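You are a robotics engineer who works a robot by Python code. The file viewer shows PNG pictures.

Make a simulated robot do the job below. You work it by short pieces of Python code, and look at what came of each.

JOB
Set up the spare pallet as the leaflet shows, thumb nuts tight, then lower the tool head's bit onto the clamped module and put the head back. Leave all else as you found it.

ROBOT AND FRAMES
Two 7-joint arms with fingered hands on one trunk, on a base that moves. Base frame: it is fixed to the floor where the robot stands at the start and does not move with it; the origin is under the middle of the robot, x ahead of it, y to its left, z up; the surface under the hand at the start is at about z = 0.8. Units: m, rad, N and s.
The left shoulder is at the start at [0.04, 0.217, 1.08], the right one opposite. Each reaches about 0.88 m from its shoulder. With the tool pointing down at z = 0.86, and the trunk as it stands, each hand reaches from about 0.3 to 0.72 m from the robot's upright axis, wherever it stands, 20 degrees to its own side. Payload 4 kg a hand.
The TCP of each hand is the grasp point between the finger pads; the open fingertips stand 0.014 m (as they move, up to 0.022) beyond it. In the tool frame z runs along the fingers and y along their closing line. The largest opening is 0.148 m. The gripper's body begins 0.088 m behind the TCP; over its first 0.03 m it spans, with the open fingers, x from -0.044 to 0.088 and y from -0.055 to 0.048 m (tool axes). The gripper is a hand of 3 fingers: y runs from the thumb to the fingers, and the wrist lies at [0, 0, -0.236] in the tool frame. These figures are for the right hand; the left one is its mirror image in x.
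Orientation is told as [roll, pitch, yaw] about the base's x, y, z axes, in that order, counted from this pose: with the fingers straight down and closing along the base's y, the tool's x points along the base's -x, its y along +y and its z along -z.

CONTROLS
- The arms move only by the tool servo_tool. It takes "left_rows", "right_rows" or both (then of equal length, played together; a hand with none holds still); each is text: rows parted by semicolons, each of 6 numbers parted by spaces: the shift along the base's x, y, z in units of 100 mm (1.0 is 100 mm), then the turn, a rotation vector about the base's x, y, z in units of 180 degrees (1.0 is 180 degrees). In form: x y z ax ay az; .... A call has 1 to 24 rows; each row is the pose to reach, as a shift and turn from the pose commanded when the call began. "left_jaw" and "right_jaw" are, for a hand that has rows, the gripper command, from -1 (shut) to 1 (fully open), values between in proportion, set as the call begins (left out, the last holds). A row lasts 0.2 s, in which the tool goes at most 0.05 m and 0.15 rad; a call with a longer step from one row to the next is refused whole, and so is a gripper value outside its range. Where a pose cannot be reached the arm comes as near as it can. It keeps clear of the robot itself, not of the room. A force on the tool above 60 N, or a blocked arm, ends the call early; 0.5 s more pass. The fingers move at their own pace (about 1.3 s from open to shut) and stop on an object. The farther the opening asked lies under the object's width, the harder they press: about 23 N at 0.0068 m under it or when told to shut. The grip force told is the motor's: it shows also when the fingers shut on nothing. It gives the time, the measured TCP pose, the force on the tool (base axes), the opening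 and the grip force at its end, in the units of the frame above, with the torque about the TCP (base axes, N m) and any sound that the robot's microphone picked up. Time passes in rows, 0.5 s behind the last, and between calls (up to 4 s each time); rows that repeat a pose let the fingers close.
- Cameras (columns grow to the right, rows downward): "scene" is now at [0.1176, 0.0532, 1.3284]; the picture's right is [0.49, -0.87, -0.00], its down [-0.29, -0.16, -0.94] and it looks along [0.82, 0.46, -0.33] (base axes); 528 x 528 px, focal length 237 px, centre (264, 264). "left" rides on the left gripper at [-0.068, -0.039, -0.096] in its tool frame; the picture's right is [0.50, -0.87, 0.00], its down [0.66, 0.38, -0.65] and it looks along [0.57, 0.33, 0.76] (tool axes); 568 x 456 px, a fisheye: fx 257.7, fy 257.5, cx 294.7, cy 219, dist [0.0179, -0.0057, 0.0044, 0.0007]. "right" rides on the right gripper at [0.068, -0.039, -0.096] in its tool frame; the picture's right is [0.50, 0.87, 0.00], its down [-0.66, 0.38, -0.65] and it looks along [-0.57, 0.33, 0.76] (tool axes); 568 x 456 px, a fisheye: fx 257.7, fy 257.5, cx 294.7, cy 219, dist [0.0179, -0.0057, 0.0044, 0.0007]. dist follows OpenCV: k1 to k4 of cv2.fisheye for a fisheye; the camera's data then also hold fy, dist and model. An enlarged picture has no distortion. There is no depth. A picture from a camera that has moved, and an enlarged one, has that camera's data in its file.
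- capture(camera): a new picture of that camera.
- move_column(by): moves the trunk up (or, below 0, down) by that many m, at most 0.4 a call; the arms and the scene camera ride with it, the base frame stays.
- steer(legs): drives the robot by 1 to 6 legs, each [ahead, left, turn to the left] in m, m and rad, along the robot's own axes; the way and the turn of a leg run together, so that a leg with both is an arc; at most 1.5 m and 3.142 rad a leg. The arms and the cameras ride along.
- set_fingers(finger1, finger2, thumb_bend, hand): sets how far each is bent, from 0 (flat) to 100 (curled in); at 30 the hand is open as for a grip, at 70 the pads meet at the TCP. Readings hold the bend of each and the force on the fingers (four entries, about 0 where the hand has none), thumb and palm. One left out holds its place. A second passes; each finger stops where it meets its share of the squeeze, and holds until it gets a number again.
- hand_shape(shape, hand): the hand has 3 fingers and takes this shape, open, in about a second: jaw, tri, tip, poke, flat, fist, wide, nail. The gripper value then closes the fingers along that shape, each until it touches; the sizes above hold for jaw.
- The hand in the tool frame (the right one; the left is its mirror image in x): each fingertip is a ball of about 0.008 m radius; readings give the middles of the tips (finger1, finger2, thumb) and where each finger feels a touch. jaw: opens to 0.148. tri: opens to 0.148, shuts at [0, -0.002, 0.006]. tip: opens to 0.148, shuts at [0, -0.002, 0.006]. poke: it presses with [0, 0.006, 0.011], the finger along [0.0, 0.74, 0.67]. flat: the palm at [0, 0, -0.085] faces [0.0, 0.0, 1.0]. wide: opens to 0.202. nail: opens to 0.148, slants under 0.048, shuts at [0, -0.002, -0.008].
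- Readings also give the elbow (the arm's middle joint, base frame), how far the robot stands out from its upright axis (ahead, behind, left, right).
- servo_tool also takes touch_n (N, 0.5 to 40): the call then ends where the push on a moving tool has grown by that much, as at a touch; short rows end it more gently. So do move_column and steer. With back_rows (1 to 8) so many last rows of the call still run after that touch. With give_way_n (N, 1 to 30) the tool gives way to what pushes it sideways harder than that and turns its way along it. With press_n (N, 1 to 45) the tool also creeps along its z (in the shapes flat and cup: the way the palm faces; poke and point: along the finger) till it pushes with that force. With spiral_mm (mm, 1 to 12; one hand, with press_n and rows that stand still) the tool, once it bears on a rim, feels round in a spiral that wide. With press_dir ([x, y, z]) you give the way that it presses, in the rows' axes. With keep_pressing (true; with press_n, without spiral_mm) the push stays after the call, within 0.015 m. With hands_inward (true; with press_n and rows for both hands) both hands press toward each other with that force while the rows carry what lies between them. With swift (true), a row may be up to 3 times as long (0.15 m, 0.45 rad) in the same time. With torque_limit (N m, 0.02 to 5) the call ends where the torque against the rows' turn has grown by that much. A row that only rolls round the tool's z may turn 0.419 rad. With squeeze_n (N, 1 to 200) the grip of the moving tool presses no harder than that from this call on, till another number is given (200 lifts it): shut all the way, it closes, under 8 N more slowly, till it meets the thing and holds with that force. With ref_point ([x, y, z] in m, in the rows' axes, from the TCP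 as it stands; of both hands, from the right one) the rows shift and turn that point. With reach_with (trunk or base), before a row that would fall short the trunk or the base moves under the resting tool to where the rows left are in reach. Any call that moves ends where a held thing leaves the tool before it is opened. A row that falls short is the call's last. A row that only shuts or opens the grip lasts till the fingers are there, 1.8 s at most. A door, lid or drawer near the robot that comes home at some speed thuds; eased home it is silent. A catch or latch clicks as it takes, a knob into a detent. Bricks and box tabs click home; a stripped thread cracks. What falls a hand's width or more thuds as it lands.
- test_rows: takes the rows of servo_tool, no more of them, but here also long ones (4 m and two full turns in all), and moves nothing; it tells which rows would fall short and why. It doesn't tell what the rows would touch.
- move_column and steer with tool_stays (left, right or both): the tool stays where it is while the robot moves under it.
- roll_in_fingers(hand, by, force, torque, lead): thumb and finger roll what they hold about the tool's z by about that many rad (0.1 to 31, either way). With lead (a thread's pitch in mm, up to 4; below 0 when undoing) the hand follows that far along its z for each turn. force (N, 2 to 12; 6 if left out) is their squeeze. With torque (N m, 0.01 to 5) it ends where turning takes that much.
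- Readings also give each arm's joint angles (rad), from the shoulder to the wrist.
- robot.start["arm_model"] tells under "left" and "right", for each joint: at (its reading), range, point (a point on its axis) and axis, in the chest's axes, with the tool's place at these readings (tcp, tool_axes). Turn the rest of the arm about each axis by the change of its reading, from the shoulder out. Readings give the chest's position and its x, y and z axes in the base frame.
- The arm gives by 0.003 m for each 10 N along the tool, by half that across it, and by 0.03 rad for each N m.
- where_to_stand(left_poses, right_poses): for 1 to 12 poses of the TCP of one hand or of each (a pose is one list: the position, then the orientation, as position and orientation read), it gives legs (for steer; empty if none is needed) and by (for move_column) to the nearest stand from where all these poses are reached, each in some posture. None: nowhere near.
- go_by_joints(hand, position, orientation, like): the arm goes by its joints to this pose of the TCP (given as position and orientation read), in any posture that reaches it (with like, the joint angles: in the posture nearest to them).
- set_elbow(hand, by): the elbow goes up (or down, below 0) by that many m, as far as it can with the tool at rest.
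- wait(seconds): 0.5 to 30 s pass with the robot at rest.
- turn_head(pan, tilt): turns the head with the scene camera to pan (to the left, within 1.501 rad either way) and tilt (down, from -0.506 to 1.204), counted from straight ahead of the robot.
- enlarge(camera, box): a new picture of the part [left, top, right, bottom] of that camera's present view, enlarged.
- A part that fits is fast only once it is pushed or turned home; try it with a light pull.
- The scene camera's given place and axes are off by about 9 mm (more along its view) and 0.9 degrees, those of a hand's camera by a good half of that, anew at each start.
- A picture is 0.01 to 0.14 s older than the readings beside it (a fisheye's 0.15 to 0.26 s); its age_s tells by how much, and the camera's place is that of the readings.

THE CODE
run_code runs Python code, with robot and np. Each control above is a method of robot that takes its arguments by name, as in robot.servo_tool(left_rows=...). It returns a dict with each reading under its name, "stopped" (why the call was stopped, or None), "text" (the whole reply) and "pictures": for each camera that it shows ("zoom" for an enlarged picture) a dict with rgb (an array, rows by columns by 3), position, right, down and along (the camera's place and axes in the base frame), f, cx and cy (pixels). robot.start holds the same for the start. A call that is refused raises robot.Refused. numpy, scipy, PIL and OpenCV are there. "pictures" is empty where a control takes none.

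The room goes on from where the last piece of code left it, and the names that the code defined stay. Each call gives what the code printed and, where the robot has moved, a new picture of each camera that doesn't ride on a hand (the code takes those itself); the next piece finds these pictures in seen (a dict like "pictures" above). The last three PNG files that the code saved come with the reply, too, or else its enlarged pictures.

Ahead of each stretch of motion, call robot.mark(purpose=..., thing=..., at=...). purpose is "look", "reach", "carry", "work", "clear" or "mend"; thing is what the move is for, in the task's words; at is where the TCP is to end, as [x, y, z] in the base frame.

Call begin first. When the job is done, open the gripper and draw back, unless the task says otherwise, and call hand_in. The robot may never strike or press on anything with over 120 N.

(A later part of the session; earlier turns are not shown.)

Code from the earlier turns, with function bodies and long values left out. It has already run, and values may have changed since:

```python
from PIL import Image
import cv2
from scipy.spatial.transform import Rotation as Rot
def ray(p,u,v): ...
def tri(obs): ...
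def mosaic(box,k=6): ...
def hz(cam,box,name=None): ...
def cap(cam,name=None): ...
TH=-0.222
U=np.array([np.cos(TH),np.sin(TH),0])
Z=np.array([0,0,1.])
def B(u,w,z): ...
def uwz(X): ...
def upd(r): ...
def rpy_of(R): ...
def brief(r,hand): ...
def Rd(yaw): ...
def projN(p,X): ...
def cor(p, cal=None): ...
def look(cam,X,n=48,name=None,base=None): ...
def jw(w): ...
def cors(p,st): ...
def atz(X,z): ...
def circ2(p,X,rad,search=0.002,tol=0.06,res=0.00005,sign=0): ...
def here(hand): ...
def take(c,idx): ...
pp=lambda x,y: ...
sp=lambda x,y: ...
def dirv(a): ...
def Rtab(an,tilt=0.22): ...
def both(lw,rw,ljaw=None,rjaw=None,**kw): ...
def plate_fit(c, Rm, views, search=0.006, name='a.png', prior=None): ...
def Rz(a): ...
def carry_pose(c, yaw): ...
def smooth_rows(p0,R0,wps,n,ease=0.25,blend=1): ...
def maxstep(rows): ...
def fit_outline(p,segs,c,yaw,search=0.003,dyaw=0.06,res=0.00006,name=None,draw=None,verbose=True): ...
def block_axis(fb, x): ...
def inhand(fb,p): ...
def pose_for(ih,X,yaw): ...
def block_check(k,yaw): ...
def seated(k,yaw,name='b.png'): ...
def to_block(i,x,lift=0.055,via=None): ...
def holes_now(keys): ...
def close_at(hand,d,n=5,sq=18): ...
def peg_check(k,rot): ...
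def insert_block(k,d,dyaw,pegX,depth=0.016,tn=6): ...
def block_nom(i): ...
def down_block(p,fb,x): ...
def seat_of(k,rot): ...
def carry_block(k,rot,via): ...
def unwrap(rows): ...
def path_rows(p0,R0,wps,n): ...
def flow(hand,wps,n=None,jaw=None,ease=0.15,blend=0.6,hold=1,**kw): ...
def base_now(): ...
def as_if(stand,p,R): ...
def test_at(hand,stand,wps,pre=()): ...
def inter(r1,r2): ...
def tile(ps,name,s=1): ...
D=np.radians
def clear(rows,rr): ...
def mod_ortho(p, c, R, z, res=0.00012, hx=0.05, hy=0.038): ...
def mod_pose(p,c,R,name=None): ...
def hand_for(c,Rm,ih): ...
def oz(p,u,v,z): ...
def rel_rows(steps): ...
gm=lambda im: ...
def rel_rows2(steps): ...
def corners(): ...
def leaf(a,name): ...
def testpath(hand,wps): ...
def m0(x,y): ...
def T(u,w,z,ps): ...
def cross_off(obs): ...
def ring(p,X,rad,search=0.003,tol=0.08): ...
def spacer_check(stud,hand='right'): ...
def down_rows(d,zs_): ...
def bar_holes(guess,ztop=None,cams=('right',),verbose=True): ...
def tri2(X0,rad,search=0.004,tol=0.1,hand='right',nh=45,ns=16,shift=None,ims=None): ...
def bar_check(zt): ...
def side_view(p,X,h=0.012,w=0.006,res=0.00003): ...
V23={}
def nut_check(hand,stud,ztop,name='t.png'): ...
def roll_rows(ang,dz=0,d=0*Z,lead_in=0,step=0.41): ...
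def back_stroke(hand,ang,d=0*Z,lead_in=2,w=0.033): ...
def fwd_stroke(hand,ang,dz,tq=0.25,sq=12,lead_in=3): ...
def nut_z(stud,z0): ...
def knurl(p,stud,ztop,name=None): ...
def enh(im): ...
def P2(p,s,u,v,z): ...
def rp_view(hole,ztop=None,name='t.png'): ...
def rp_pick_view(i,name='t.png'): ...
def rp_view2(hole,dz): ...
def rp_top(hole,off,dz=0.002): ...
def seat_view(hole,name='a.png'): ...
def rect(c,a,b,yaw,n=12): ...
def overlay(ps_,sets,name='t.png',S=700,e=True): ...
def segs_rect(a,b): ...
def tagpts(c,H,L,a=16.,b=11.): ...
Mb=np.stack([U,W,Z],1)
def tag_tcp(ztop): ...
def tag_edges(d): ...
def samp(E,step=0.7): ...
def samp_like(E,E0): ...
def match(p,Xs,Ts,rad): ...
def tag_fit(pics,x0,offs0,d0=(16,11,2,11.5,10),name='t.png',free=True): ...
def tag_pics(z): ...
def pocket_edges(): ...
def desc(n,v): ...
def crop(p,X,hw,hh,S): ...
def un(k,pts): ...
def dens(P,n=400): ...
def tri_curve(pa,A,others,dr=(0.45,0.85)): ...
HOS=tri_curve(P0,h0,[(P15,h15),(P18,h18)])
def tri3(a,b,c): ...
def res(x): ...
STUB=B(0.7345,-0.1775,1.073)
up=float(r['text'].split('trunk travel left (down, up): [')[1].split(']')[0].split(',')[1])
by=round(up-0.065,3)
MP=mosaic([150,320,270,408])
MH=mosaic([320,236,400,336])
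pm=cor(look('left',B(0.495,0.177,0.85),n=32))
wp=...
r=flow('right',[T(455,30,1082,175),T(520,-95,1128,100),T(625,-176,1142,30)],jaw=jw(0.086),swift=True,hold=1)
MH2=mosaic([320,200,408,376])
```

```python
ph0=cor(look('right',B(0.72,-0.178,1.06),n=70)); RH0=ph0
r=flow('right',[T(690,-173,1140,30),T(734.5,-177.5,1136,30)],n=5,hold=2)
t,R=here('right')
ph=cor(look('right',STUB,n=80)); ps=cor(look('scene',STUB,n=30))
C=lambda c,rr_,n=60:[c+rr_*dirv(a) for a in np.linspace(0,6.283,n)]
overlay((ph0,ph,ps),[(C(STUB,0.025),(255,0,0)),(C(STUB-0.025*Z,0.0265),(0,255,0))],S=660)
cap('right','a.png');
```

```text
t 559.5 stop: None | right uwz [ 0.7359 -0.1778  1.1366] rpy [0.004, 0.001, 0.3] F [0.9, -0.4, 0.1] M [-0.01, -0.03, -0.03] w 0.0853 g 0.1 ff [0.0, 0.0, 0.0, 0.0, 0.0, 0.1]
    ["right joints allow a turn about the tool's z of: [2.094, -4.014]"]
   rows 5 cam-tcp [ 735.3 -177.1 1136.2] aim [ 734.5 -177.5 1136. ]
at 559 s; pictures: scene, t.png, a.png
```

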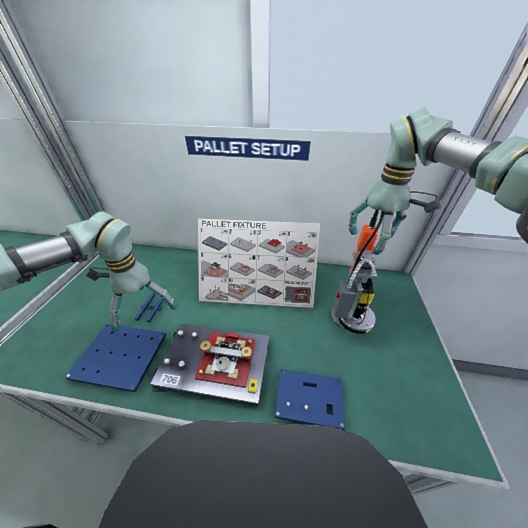

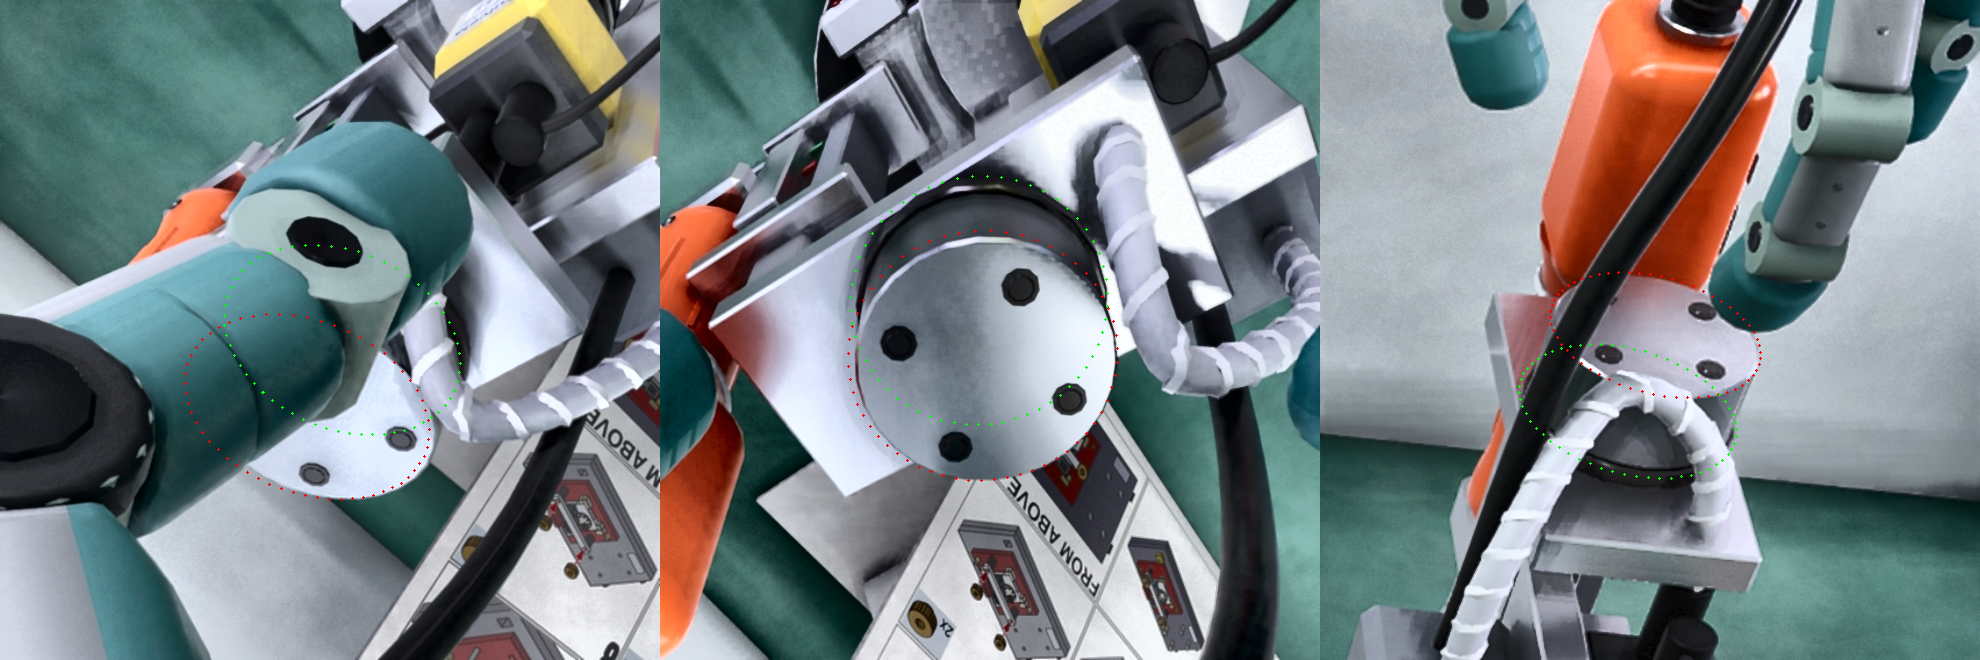

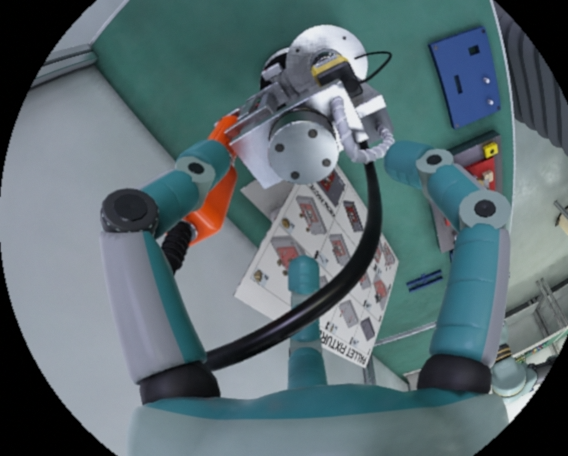

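```python
a=circ2(ph,STUB,0.024,search=0.003,tol=0.04); print((uwz(a['X'])*1e3).round(1),a['s']); STUB=atz(a['X'],1.073)
t,R=here('right'); d=atz(STUB-t,0); zs=np.linspace(0,1.062-t[2],16)[1:]
r=upd(robot.servo_tool(right_rows=down_rows(d,zs),touch_n=3.5)); brief(r,'right'); print((uwz(here('right')[0])*1e3).round(1))
cap('right','a.png'); ps=look('scene',STUB+0.04*Z,n=44,name='t.png')
```

```text
[ 734.3 -176.9 1073. ] 0.8243812322616577
t 561.2 stop: stopped in row 6 (right hand): the force on the tool changed by as much as was asked; the commanded pose now lies on the row's line, as far along as the tool got | right uwz [ 0.7339 -0.1776  1.1165] rpy [-0.003, -0.001, 0.302] F [-1.1, -0.3, 0.9] M [-0.08, -0.06, 0.03] w 0.0853 g 0.1 ff [0.1, 0.0, 0.0, 0.1, 0.1, 1.8]
    ["right joints allow a turn about the tool's z of: [2.094, -4.014]", "stopped in row 6 (right hand): the force on the tool changed by as much as was asked; the commanded pose now lies on the row's line, as far along as the tool got"]
[ 734.6 -177.3 1116.7]
at 561 s; pictures: scene, a.png, t.png
```

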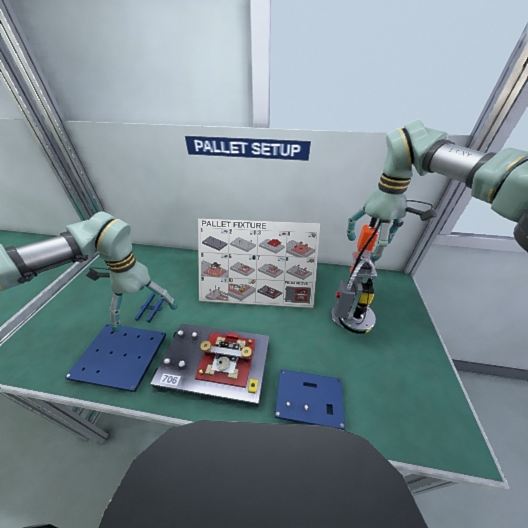

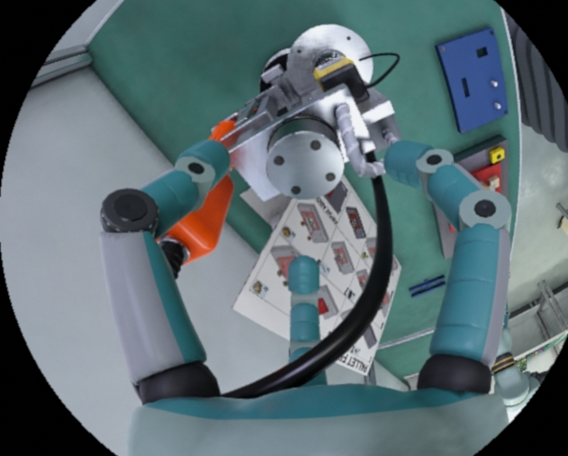

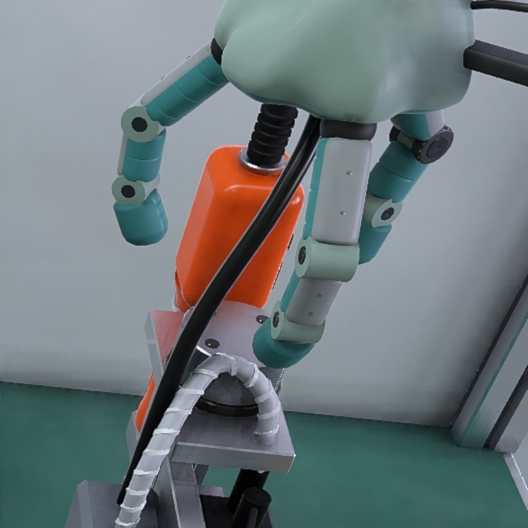

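```python
CAB=np.array([B(*(np.array(q)/1e3)) for q in [(687,-139,1000),(691,-140,1021),(694,-141,1038),(696,-143,1058),(699,-145,1084),(701,-148,1101),(703,-153,1120),(708,-159,1136),(711,-165,1155),(720,-172,1170),(734,-179,1184),(751,-182,1195),(770,-185,1202),(790,-187,1205),(810,-190,1198),(819,-191,1185),(820,-191,1173)]])
ph=cor(cap('right')); ps=cor(look('scene',STUB+0.07*Z,n=44)); pl=cor(cap('left'))
print(r['right_touch'])
def overlay2(ps_,sets,name='t.png',S=700,rad=3):
    ims=[]
    for p in ps_:
        s=S/p['rgb'].shape[0]; im=cv2.resize(p['rgb'],(int(p['rgb'].shape[1]*s),S),interpolation=cv2.INTER_CUBIC)
        for P,col in sets:
            for x in projN(p,np.array(P))*s:
                if np.all(np.abs(x)<1e4): cv2.circle(im,(int(x[0]),int(x[1])),rad,col,-1)
        ims.append(im)
    Image.fromarray(np.hstack(ims)).save(name)
overlay2((ph,ps),[(CAB,(255,0,0)),(HOS,(0,255,0))],S=850)
```

```text
Traceback (most recent call last):
  File "code278", line 4, in <module>
    print(r['right_touch'])
          ~^^^^^^^^^^^^^^^
KeyError: 'right_touch'
at 561 s; pictures: 2007_zoom.png
```

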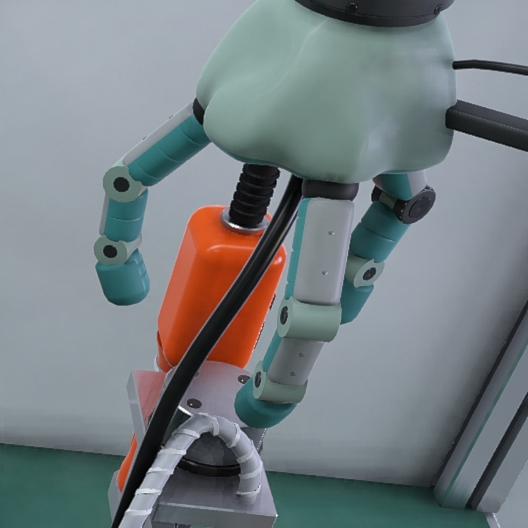

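```python
def overlay2(ps_,sets,name='t.png',S=700,rad=3):
    ims=[]
    for p in ps_:
        s=S/p['rgb'].shape[0]; im=cv2.resize(p['rgb'],(int(p['rgb'].shape[1]*s),S),interpolation=cv2.INTER_CUBIC)
        for P,col in sets:
            for x in projN(p,np.array(P))*s:
                if np.all(np.abs(x)<1e4): cv2.circle(im,(int(x[0]),int(x[1])),rad,col,-1)
        ims.append(im)
    Image.fromarray(np.hstack(ims)).save(name)
overlay2((ph,ps),[(CAB,(255,0,0)),(HOS,(0,255,0))],S=850)
print(r['text'])
```

```text
clock: 561.2
left_position: [0.6259, 0.2909, 0.964]
left_orientation: [-0.001, 0.004, 2.017]
left_force: [0.7, 0.1, -0.5]
left_moment: [0.0, 0.01, -0.01]
left_gripper_width: 0.1474
left_grip_force: 0.0
left_shape: tip
left_bend: [30.0, 30.0, 30.0]
left_finger forces: [0.1, 0.0, 0.0, 0.0, 0.1, 0.1]
left_fingertips: [[-0.072, 0.0409, 0.0057], [0.0707, 0.0416, 0.0056], [-0.0008, -0.0817, 0.0063]]
left_joint angles: [1.454, 0.941, -1.597, 1.578, -2.178, 1.735, 0.651]
left_elbow: [0.3945, 0.4506, 1.2396]
right_position: [0.6768, -0.3348, 1.1165]
right_orientation: [-0.003, -0.001, 0.302]
right_force: [-1.1, -0.3, 0.9]
right_moment: [-0.08, -0.06, 0.03]
right_gripper_width: 0.0853
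right_grip_force: 0.1
right_shape: tip
right_bend: [47.0, 47.0, 47.0]
right_finger forces: [0.1, 0.0, 0.0, 0.1, 0.1, 1.8]
right_fingertips: [[0.0443, 0.0248, 0.0058], [-0.0439, 0.0255, 0.0064], [0.0001, -0.0514, 0.0061]]
right_joint angles: [1.824, 0.499, -1.819, 1.004, -1.943, 1.923, 1.031]
right_elbow: [0.4011, -0.4121, 1.346]
right joints allow a turn about the tool's z of: [2.094, -4.014]
trunk travel left (down, up): [-0.438, 0.068]
robot x, y, heading: [0.0704, -0.0148, -0.096]
stands out: [0.688, 0.276, 0.563, 0.438]
chest position: [0.0775, -0.0131, 1.2675]
chest axes: [[0.9955, -0.0942, -0.005], [0.0942, 0.9956, -0.0008], [0.005, 0.0003, 1.0]]
head pan, tilt: [0.051, 0.702]
stopped in row 6 (right hand): the force on the tool changed by as much as was asked; the commanded pose now lies on the row's line, as far along as the tool got
at 561 s; pictures: t.png
```

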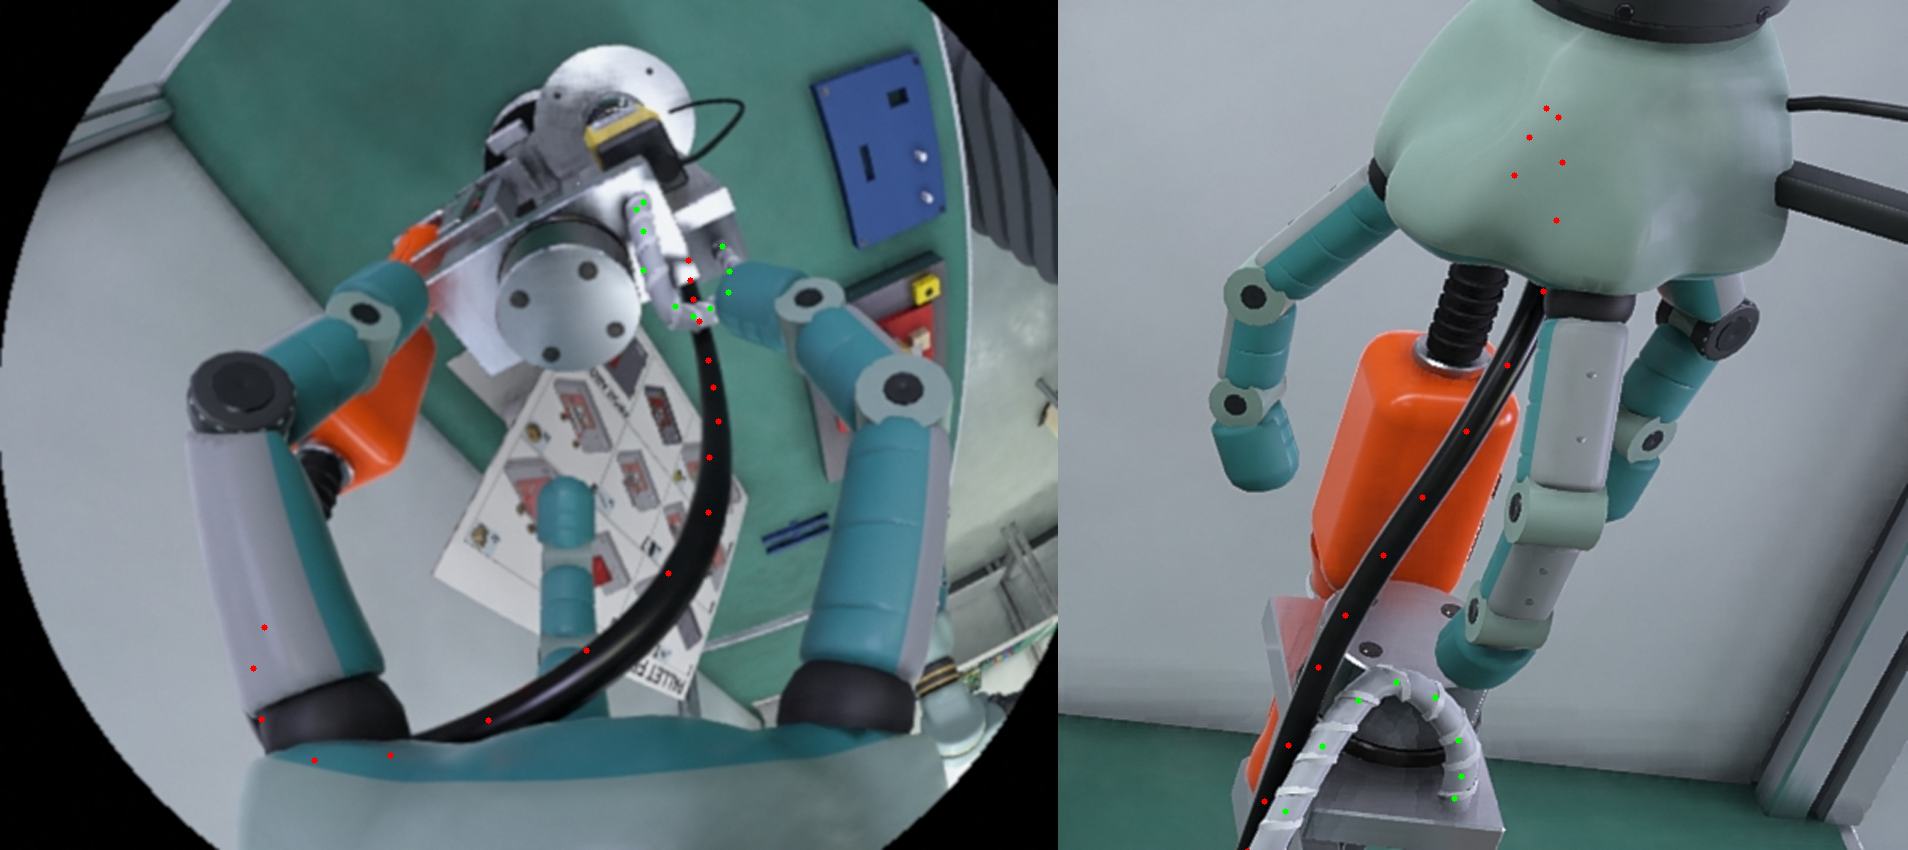

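```python
RA=cor(look('right',B(0.745,-0.2,1.01),n=64)); RAf=cor(cap('right'))
Image.fromarray(enh(cv2.resize(RA['rgb'],(1100,1100),interpolation=cv2.INTER_CUBIC))).save('t.png')
Image.fromarray(enh(cv2.resize(RH0['rgb'],(1100,1100),interpolation=cv2.INTER_CUBIC))).save('a.png')
Image.fromarray(np.hstack([cv2.resize(V23[k]['rgb'],None,fx=1.7,fy=1.7,interpolation=cv2.INTER_CUBIC) for k in ('R','R2')])).save('b.png')
```

```text
at 561 s; pictures: t.png, a.png, b.png
```

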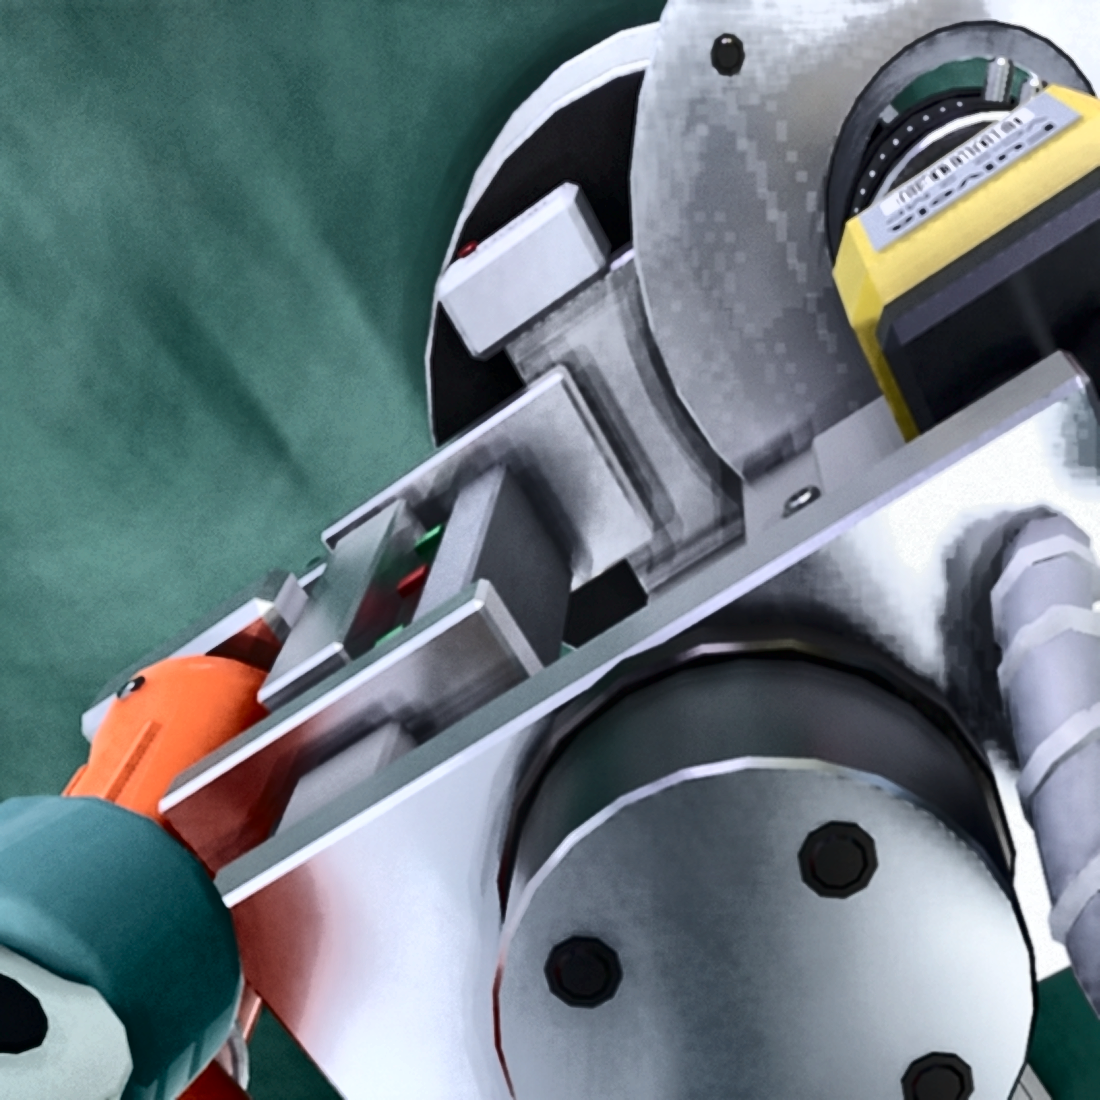

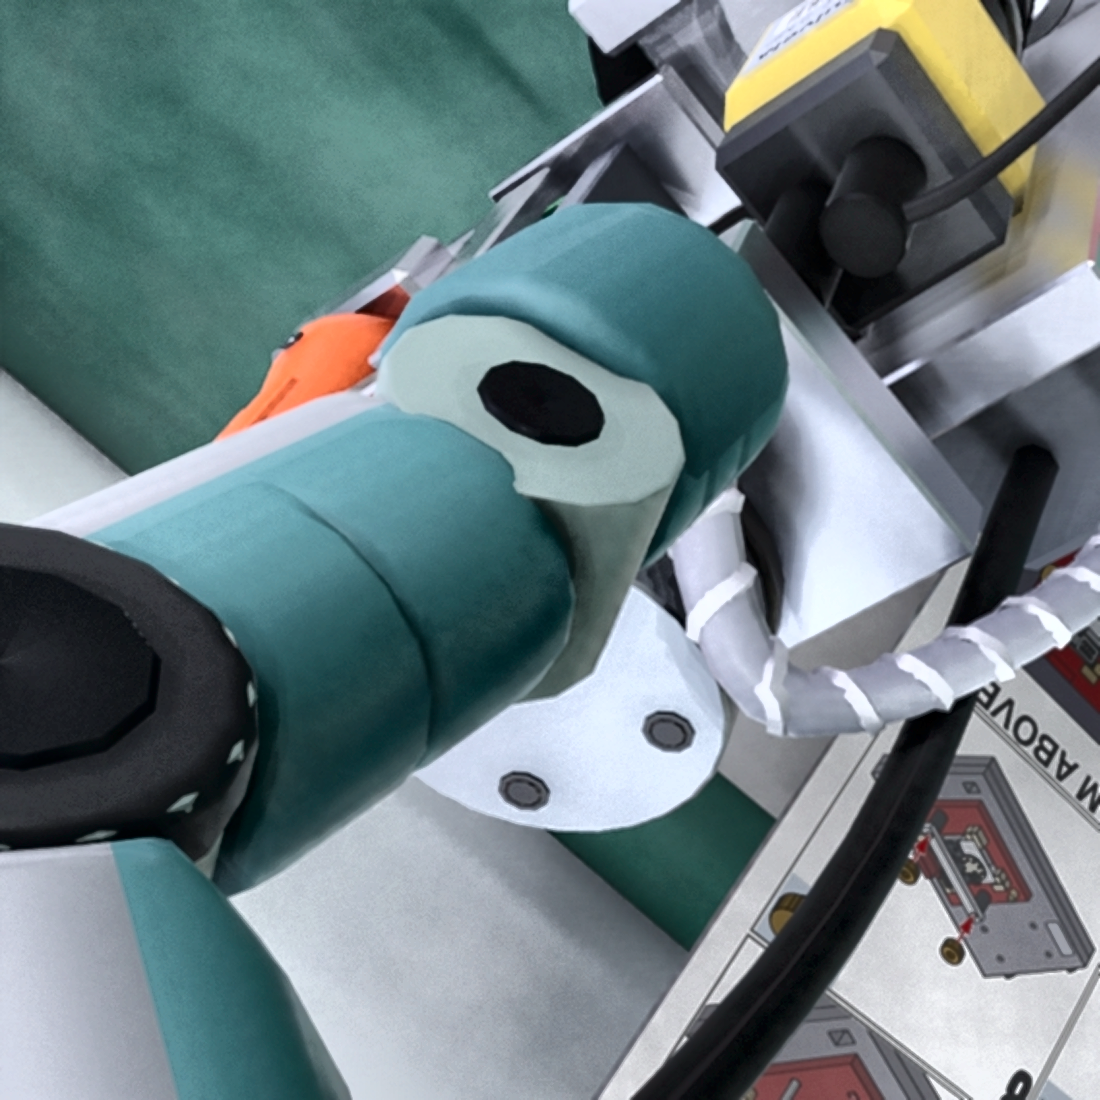

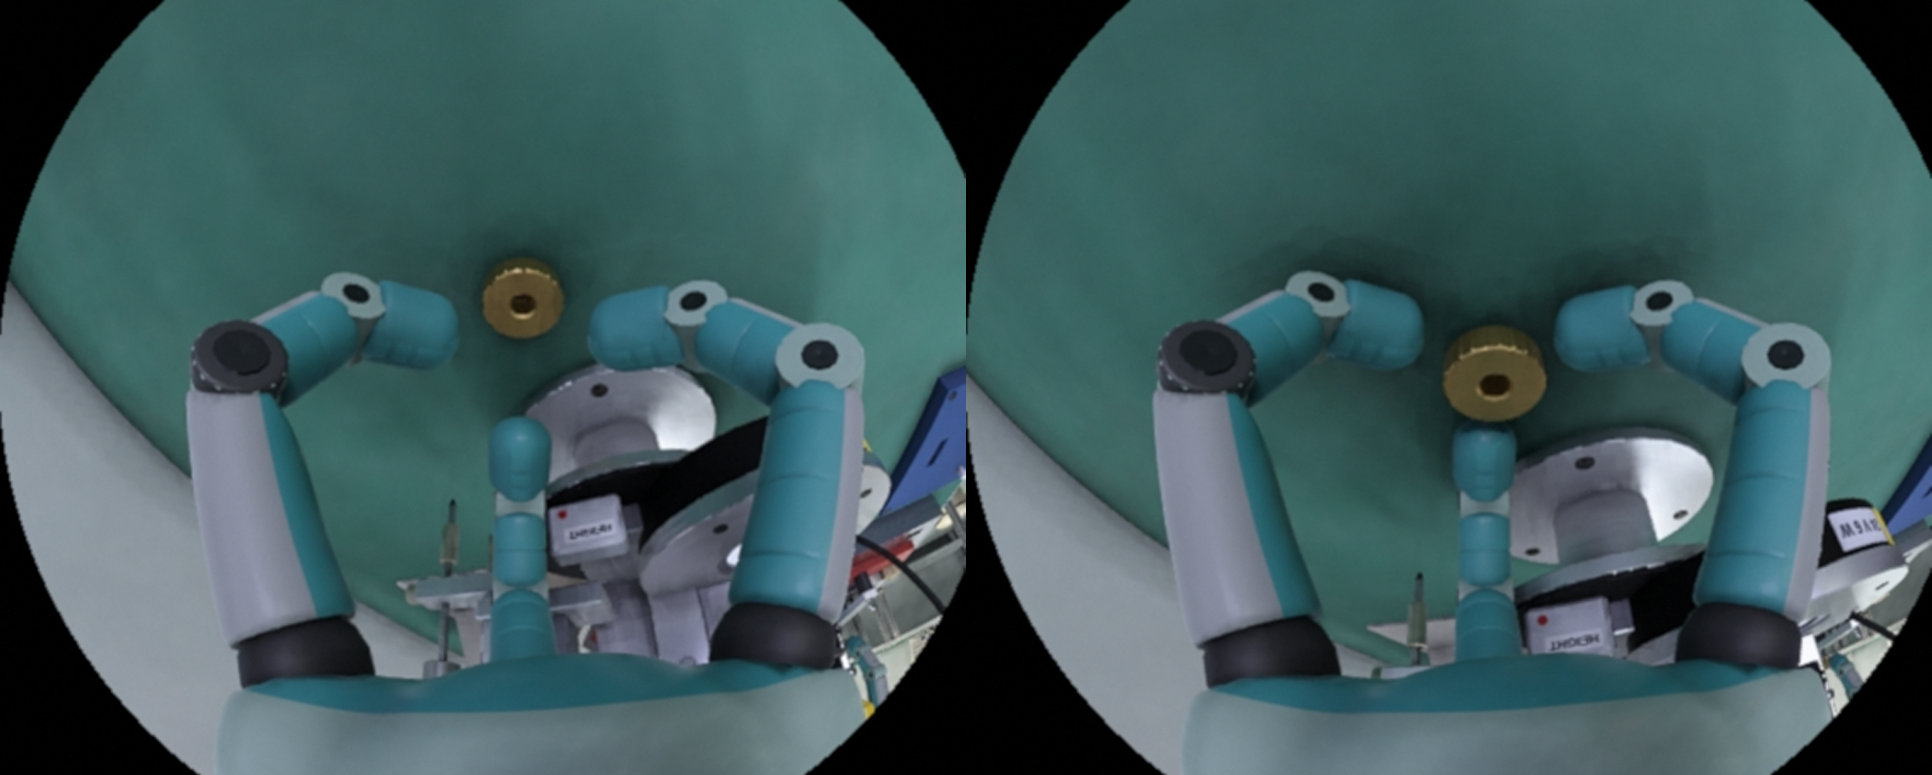

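```python
sA=RA['rgb'].shape[0]/1100; sH=RH0['rgb'].shape[0]/1100
def pz(p,q,z,s=1,lab=''):
    o_,v=ray(p,q[0]*s,q[1]*s); X=o_+v*(z-o_[2])/v[2]; print(lab,(uwz(X)*1e3).round(1)); return X
def t2(qa,qh,lab):
    X,e=tri([(RA,qa[0]*sA,qa[1]*sA),(RH0,qh[0]*sH,qh[1]*sH)]); print(lab,(uwz(X)*1e3).round(1),e); return X
print('cam',(uwz(RA['position'])*1e3).round(1))
t2((1062,351),(753,220),'plate FR bottom'); t2((563,367),(662,77),'low block FR'); t2((323,535),(490,192),'low block BR'); t2((880,322),(715,160),'camera BR top'); t2((503,465),(622,146),'rail foot'); t2((130,688),(292,340),'driver screw')
pz(RA,(1084,378),1.043,sA,'plate FR top'); pz(RA,(230,905),1.043,sA,'plate BR top'); pz(RA,(216,878),1.033,sA,'plate BR bot'); pz(RA,(1062,351),1.033,sA,'plate FR bot')
print('top block left end'); tri3(None,(868,537),(1452,626))
for z in (1.005,1.015,1.025): pz(RA,(483,582),z,sA,'top block FR'); pz(RA,(162,802),z,sA,'top block BR')
t,R=here('right'); e=dirv(D(180)); n_=dirv(D(270))
for nm,q in (('DIP',(435,159)),('PIP',(485,208)),('tipin',(385,160)),('tiplow',(402,141)),('root',(455,378))):
    o_,v=ray(RAf,*q); off=0.010 if nm in('DIP','PIP') else 0.0; s=((t+n_*off-o_)@n_)/(v@n_); X=o_+s*v-t; print(nm,round(X@e*1e3,1),round(X[2]*1e3,1))
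```

```text
cam [ 700.6 -249.5 1212.7]
plate FR bottom [ 688.  -201.8 1028.2] [0.001, 0.001]
low block FR [ 751.  -204.1  884.2] [0.0014, 0.0014]
low block BR [ 802.7 -203.2  880.5] [0.0008, 0.0008]
camera BR top [ 701.9 -205.3  995.8] [0.0017, 0.0017]
rail foot [ 767.6 -197.3  885.8] [0.0011, 0.0011]
driver screw [ 824.7 -208.3  938.2] [0.0009, 0.0009]
plate FR top [ 688.1 -203.7 1043. ]
plate BR top [ 783.4 -202.3 1043. ]
plate BR bot [ 787.6 -202.8 1033. ]
plate FR bot [ 688.3 -204.1 1033. ]
top block left end
[ 794.7 -166.  1001.8] [0.0003, 0.0003]
top block FR [ 751.8 -208.1 1005. ]
top block BR [ 800.4 -206.5 1005. ]
top block FR [ 749.3 -210.1 1015. ]
top block BR [ 795.6 -208.6 1015. ]
top block FR [ 746.9 -212.1 1025. ]
top block BR [ 790.8 -210.6 1025. ]
DIP 61.0 13.5
PIP 63.9 45.8
tipin 44.5 -15.6
tiplow 58.1 -26.0
root 38.0 85.8
at 561 s; pictures: none, as the robot has not moved
```

```python
tl,Rl=here('left'); psi=np.degrees(rpy_of(Rl)[2]-TH); e=dirv(D(psi+30)); n_=dirv(D(psi-60))
for nm,q in (('DIP',(124,141)),('PIP',(104,196))):
    o_,v=ray(pl,*q); s=((tl+n_*0.010-o_)@n_)/(v@n_); X=o_+s*v-tl; print(nm,round(X@e*1e3,1),round(X[2]*1e3,1)); 
    if nm=='DIP': d82=(X@e*1e3,X[2]*1e3)
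    else: p82=(X@e*1e3,X[2]*1e3)
def Rt(psi,th,phi=0): return Rz(D(phi))@Rot.from_rotvec(U*D(th)).as_matrix()@Rd(D(psi))
def TT(u,w,z,psi,th,phi=0): return (B(u/1e3,w/1e3,z/1e3),Rt(psi,th,phi))
def hand_spheres(p,R,rs):
    # rs: tip radii of finger1, finger2, thumb (mm); returns bench mm, radius, name
    out=[]
    for nm,dv,rt in zip(('f1','f2','th'),((.866,.5),(-.866,.5),(0,-1)),rs):
        I=lambda a,b,c:np.interp(rt,[27.6,51,82],[a,b,c])
        J=[(rt+2,6,9.5),(I(42.6,61,d82[0]),-I(9,13.5,d82[1]),10.5),(I(54.3,64,p82[0]),-I(40.3,46,p82[1]),11.5),(38,-92,14),(40,-118,17)]
        for k,(a,b) in enumerate(zip(J[:-1],J[1:])):
            for s in np.linspace(0,1,6):
                r_,z_,rad=np.array(a)*(1-s)+np.array(b)*s; out.append((np.array([dv[0]*r_,dv[1]*r_,z_]),rad,nm+str(k)))
    for z_ in (-120,-150,-180,-210): out.append((np.array([0,0,z_]),38 if z_==-120 else 42,'body'))
    out+=[(np.array([71,-41,-104]),19,'cam'),(np.array([52,-30,-120]),10,'cam')]
    return np.array([uwz(p+R@q/1e3)*1e3 for q,_,_ in out]),np.array([x[1] for x in out]),[x[2] for x in out]
def dbox(P,lo,hi): q=np.maximum(np.array(lo)-P,P-np.array(hi)); return np.linalg.norm(np.maximum(q,0),axis=1)+np.minimum(q.max(1),0)
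def dcurve(P,C,rad):
    Cc=np.vstack([a+(b-a)*np.linspace(0,1,8)[:,None] for a,b in zip(C[:-1],C[1:])]); return np.linalg.norm(P[:,None]-Cc[None],axis=2).min(1)-rad
CABu=np.array([uwz(x)*1e3 for x in CAB]); HOSu=np.array([uwz(x)*1e3 for x in HOS])
def head_d(P):
    rr_=np.hypot(P[:,0]-734.3,P[:,1]+177)-24; zz=np.maximum(P[:,2]-1073,1043-P[:,2])
    return dict(cable=dcurve(P,CABu,5),hose=dcurve(P,HOSu,5.5),stub=np.hypot(np.maximum(rr_,0),np.maximum(zz,0))+np.minimum(np.maximum(rr_,zz),0),plate=dbox(P,(688,-203,1033),(786,-151,1043)),driver=dbox(P,(797,-214,930),(843,-168,1113)),relief=dcurve(P,np.array([(820,-191,1113),(820,-191,1175.)]),11),block=dbox(P,(752,-207,990),(802,-160,1003)),camera=dbox(P,(658,-211,930),(702,-170,997)),conn=dbox(P,(662,-198,997),(698,-182,1033)),bat=dbox(P,(654,-170,888),(705,-114,1013)))
def clear_path(wps,rs,n=8):
    for (pa,Ra),(pb,Rb) in zip(wps[:-1],wps[1:]):
        rv=Rot.from_matrix(Rb@Ra.T).as_rotvec(); best={}
        for s in np.linspace(0,1,n):
            P,rad,nm=hand_spheres(pa+(pb-pa)*s,Rot.from_rotvec(rv*s).as_matrix()@Ra,rs)
            for k,d_ in head_d(P).items():
                i=(d_-rad).argmin(); best[k]=min(best.get(k,(99,'')),(round(float((d_-rad)[i]),1),nm[i]))
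        print((uwz(pb)*1e3).round(0),{k:v for k,v in best.items() if v[0]<15})
t,R=here('right')
OUT=[(t,R),TT(730,-175,1134,30,0),TT(640,-175,1136,30,0),TT(635,-235,1120,45,14),TT(690,-280,1075,58,30),TT(736,-270,1055,60,32)]
clear_path(OUT,(51,51,51))
IN=[TT(736,-270,1055,60,32),TT(736,-208,1054,60,32),TT(734.3,-205,1038.2,60,32),TT(734.3,-194.5,1038.2,60,32)]
clear_path(IN,(36,78,36)); clear_path(IN[-1:]*2,(36,53.5,36))
GO=[TT(734.3,-194.5,1110,60,32),TT(600,-150,1112,60,32),TT(434,160,1112,60,32),TT(434,160,1062,60,32)]
testpath('right',OUT[1:]+IN[1:]+GO)
```

```text
DIP 77.1 17.7
PIP 66.8 48.2
[ 730. -175. 1134.] {'cable': (2.2, 'body')}
[ 640. -175. 1136.] {'cable': (4.8, 'f20')}
[ 635. -235. 1120.] {}
[ 690. -280. 1075.] {}
[ 736. -270. 1055.] {'stub': (14.7, 'f20')}
[ 736. -208. 1054.] {'hose': (8.7, 'f10'), 'stub': (9.2, 'f20'), 'plate': (0.9, 'f10'), 'conn': (7.2, 'f10')}
[ 734. -205. 1038.] {'hose': (8.7, 'f10'), 'stub': (6.3, 'f20'), 'plate': (-0.4, 'f10'), 'conn': (2.9, 'f10')}
[ 734. -195. 1038.] {'hose': (6.7, 'f10'), 'stub': (6.3, 'f20'), 'plate': (-5.3, 'f10'), 'block': (11.9, 'th0'), 'conn': (-7.2, 'f10')}
[ 734. -195. 1038.] {'hose': (6.7, 'f10'), 'stub': (-3.3, 'f20'), 'plate': (-5.3, 'f10'), 'block': (11.9, 'th0'), 'conn': (-7.2, 'f10')}
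every row is in reach
at 561 s; pictures: scene
```

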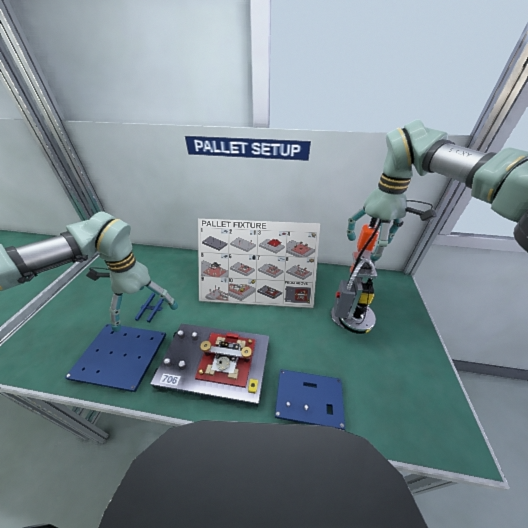

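```python
P,rad,nm=hand_spheres(*IN[-1],(36,53.5,36))
for i in range(len(nm)):
    if i%6==0 or nm[i] in('cam','body'): print(nm[i],P[i].round(1),rad[i])
print(np.round(Mb.T@Rt(60,32),3))
```

```text
f10 [ 699.4 -199.9 1023. ] 9.5
f11 [ 686.9 -211.  1034.2] 10.5
f12 [ 675.2 -229.3 1058.8] 11.5
f13 [ 687.9 -250.5 1106.2] 14.0
f20 [ 745.4 -145.5 1062.5] 9.5
f21 [ 744.3 -150.1 1082.9] 10.5
f22 [ 740.9 -165.2 1111.4] 11.5
f23 [ 730.7 -210.6 1136.4] 14.0
th0 [ 763.6 -214.4 1023. ] 9.5
th1 [ 770.  -229.7 1034.2] 10.5
th2 [ 772.8 -251.3 1058.8] 11.5
th3 [ 752.1 -265.  1106.2] 14.0
body [ 720.3 -256.5 1140. ] 38.0
body [ 716.8 -272.  1165.4] 42.0
body [ 713.3 -287.5 1190.8] 42.0
body [ 709.8 -303.1 1216.3] 42.0
cam [ 706.9 -316.1 1083. ] 19.0
cam [ 709.1 -306.2 1108.2] 10.0
[[-0.649 -0.751  0.117]
 [-0.606  0.604  0.517]
 [-0.459  0.265 -0.848]]
at 561 s; pictures: none, as the robot has not moved
```

```python
def Rt(psi,th,phi=0): return Rot.from_rotvec(Z*D(phi)).as_matrix()@Rot.from_rotvec(U*D(th)).as_matrix()@Rd(D(psi))
print(np.round(Mb.T@Rt(60,32),3))
t,R=here('right')
OUT=[(t,R),TT(730,-174,1134,30,0),TT(640,-173,1136,30,0),TT(635,-235,1120,45,14),TT(690,-280,1075,58,30),TT(736,-270,1055,60,32)]
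clear_path(OUT,(51,51,51))
IN=[TT(736,-270,1055,60,32),TT(736,-208,1054,60,32),TT(734.3,-205,1038.2,60,32),TT(734.3,-194.5,1038.2,60,32)]
clear_path(IN,(35,78,35)); clear_path(IN[-1:]*2,(35,53.5,35))
GO=[TT(734.3,-194.5,1110,60,32),TT(600,-150,1112,60,32),TT(434,160,1112,60,32),TT(434,160,1062,60,32)]
testpath('right',OUT[1:]+IN[1:]+GO)
```

```text
[[-0.5   -0.866 -0.   ]
 [-0.734  0.424  0.53 ]
 [-0.459  0.265 -0.848]]
[ 730. -174. 1134.] {'cable': (2.2, 'body')}
[ 640. -173. 1136.] {'cable': (12.6, 'f20')}
[ 635. -235. 1120.] {}
[ 690. -280. 1075.] {}
[ 736. -270. 1055.] {'stub': (12.0, 'f20')}
[ 736. -208. 1054.] {'stub': (9.1, 'f20'), 'plate': (8.0, 'f10'), 'conn': (14.6, 'f10')}
[ 734. -205. 1038.] {'stub': (5.5, 'f20'), 'plate': (6.6, 'f10'), 'block': (13.4, 'th0'), 'conn': (10.5, 'f10')}
[ 734. -195. 1038.] {'hose': (12.3, 'f10'), 'stub': (5.5, 'f20'), 'plate': (0.4, 'f10'), 'driver': (11.3, 'th0'), 'block': (10.8, 'th0'), 'conn': (0.5, 'f10')}
[ 734. -195. 1038.] {'hose': (12.3, 'f10'), 'stub': (-3.9, 'f20'), 'plate': (0.4, 'f10'), 'driver': (11.3, 'th0'), 'block': (10.8, 'th0'), 'conn': (0.5, 'f10')}
every row is in reach
at 561 s; pictures: scene
```

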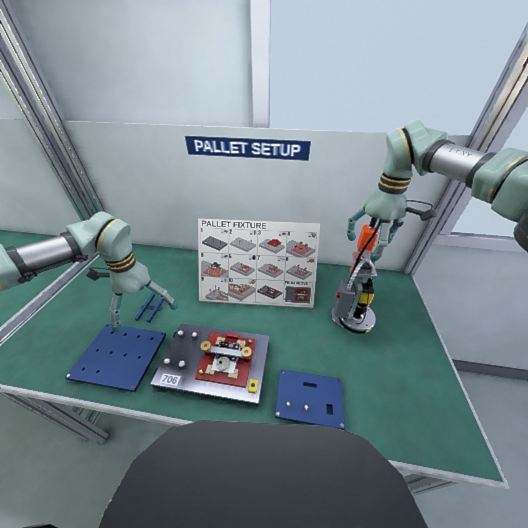

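```python
robot.mark(purpose="mend",thing="tool head",at=list(B(0.736,-0.270,1.055)))
wp=[TT(722,-174,1134,30,0),TT(635,-173,1136,31,1),TT(632,-235,1120,45,14),TT(688,-282,1077,58,30),TT(735,-268,1055,60,32)]
r=flow('right',wp,blend=0.5,hold=1)
r=upd(robot.set_fingers(hand='right',finger1=57,finger2=32,thumb_bend=57)); brief(r,'right'); print(r['right_fingertips'],r['right_bend'])
RB=cor(cap('right','a.png')); RBz=cor(look('right',B(0.734,-0.2,1.035),n=100)); ps=cor(look('scene',B(0.734,-0.21,1.06),n=44))
plate=[B(u_/1e3,-0.2033+(u_-688)*1e-5,z_/1e3) for u_ in range(688,787,4) for z_ in (1033,1043)]
overlay2((RBz,ps),[(plate,(255,0,0)),(C(STUB,0.024),(0,255,0)),(CAB,(0,255,255))],S=900,rad=2)
```

```text
t 564.6 stop: None | right uwz [ 0.7337 -0.2696  1.055 ] rpy [0.314, -0.473, 0.749] F [-0.3, 0.6, 0.3] M [0.01, -0.01, 0.01] w 0.0853 g 0.0 ff [0.1, 0.0, 0.0, 0.1, 0.0, 0.1]
    ["right joints allow a turn about the tool's z of: [2.967, -2.967]"]
   rows 10 cam-tcp [ 733.9 -269.3 1055. ] aim [ 735. -268. 1055.]
t 565.9 stop: None | right uwz [ 0.7337 -0.2697  1.0548] rpy [0.316, -0.473, 0.749] F [0.5, 0.4, -0.3] M [-0.03, 0.04, 0.0] w 0.0448 g 0.0 ff [0.1, 0.1, 0.1, 0.0, 0.0, 0.0]
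[[0.0298, 0.0174, 0.0056], [-0.0571, 0.033, 0.0061], [0.0, -0.0339, 0.0061]] [55.0, 39.0, 56.0]
at 566 s; pictures: scene, a.png, t.png
```

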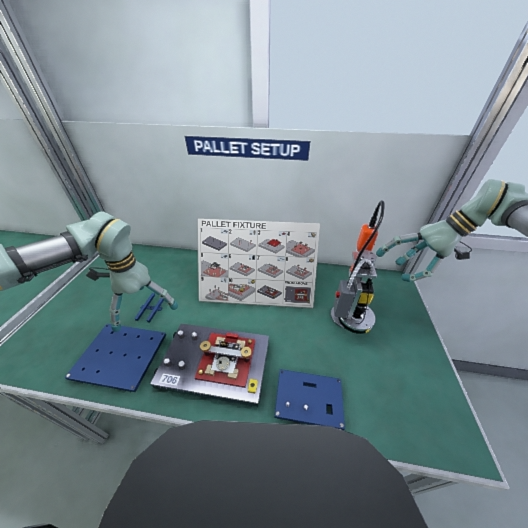

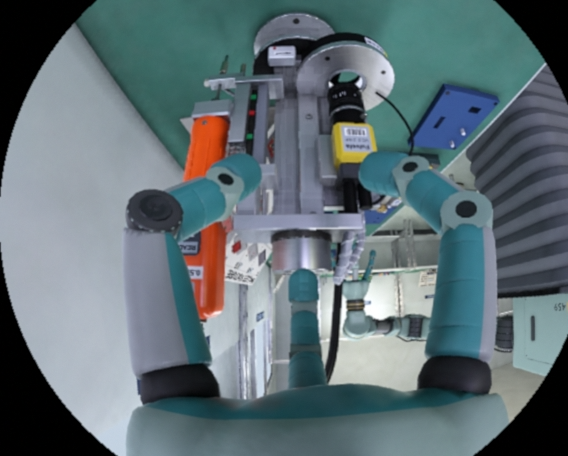

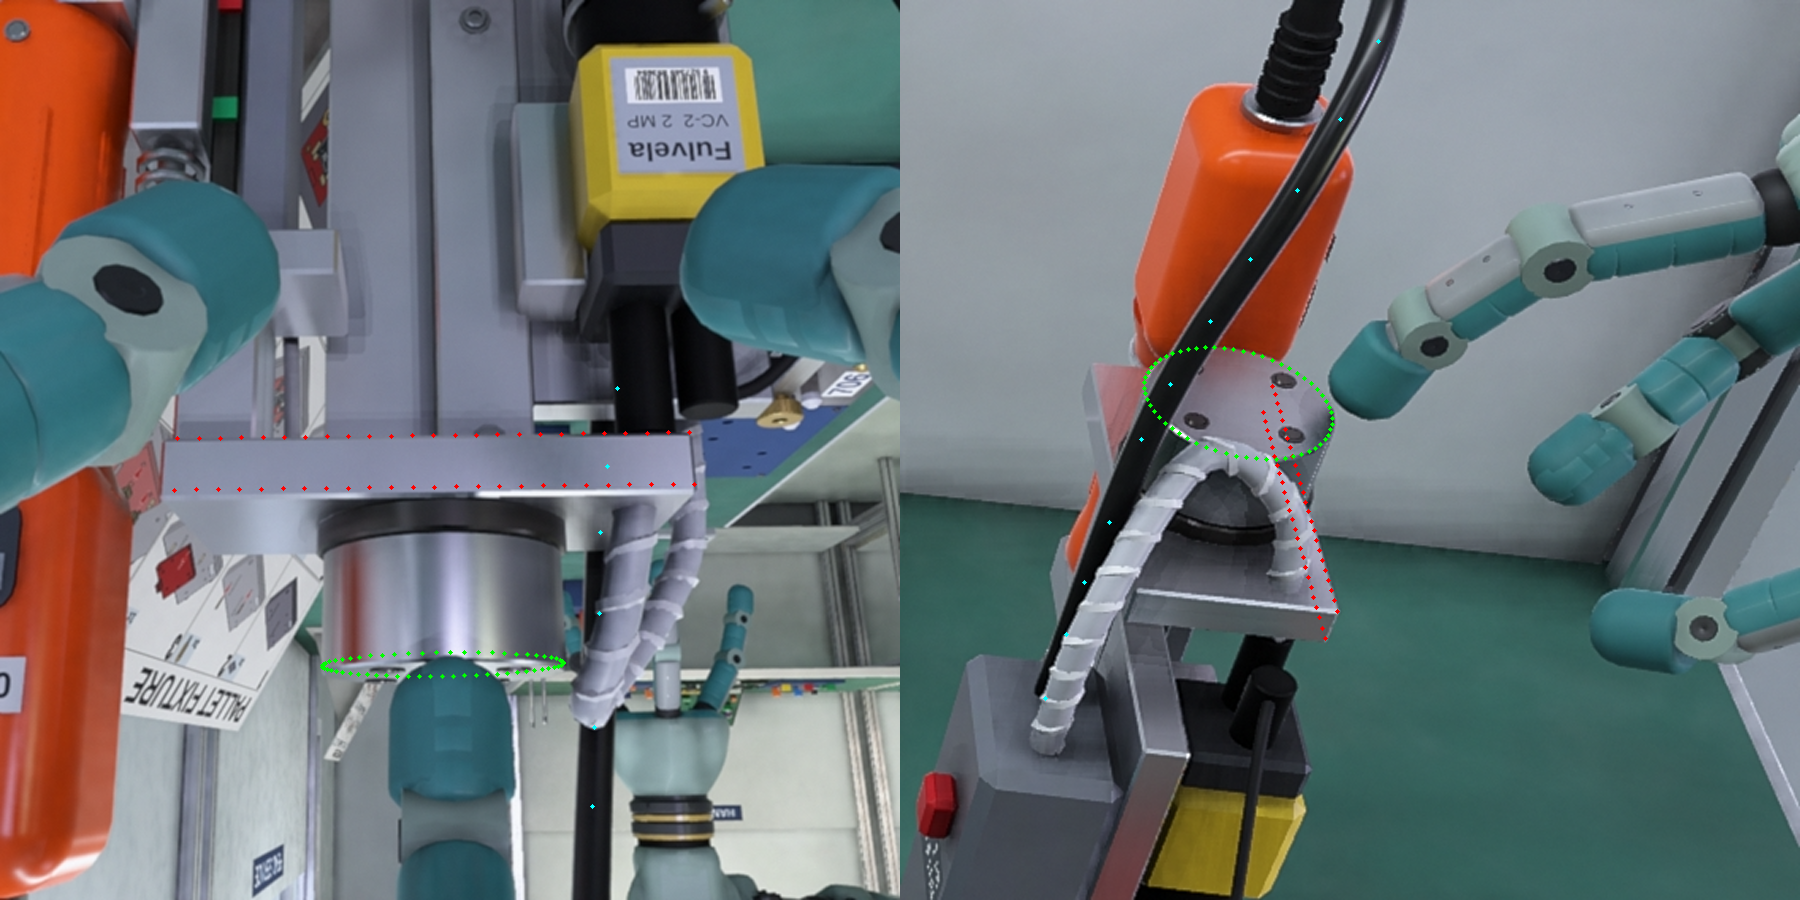

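```python
t,R=here('right')
ph=cor(look('right',B(0.734,-0.2,1.09),n=70)); ps=cor(look('scene',B(0.734,-0.21,1.09),n=30))
sets=[]
for a_,col in ((66,(255,0,0)),(78,(0,255,0))):
    P,rad,nm=hand_spheres(t,R,(32,a_,32)); sets.append(([B(*(q/1e3)) for q,n_ in zip(P,nm) if n_ in('f20','f21')],col))
overlay2((ph,ps),sets,S=700)
RBb=cor(hz('right',[200,36,270,106])); RBl=cor(hz('right',[160,200,250,290])); RBf=cor(hz('right',[245,0,365,120]))
Image.fromarray(np.hstack([cv2.resize(x['rgb'][::-1,::-1],(660,660),interpolation=cv2.INTER_CUBIC) for x in (RBf,RBb,RBl)])).save('a.png')
```

```text
at 566 s; pictures: t.png, a.png
```

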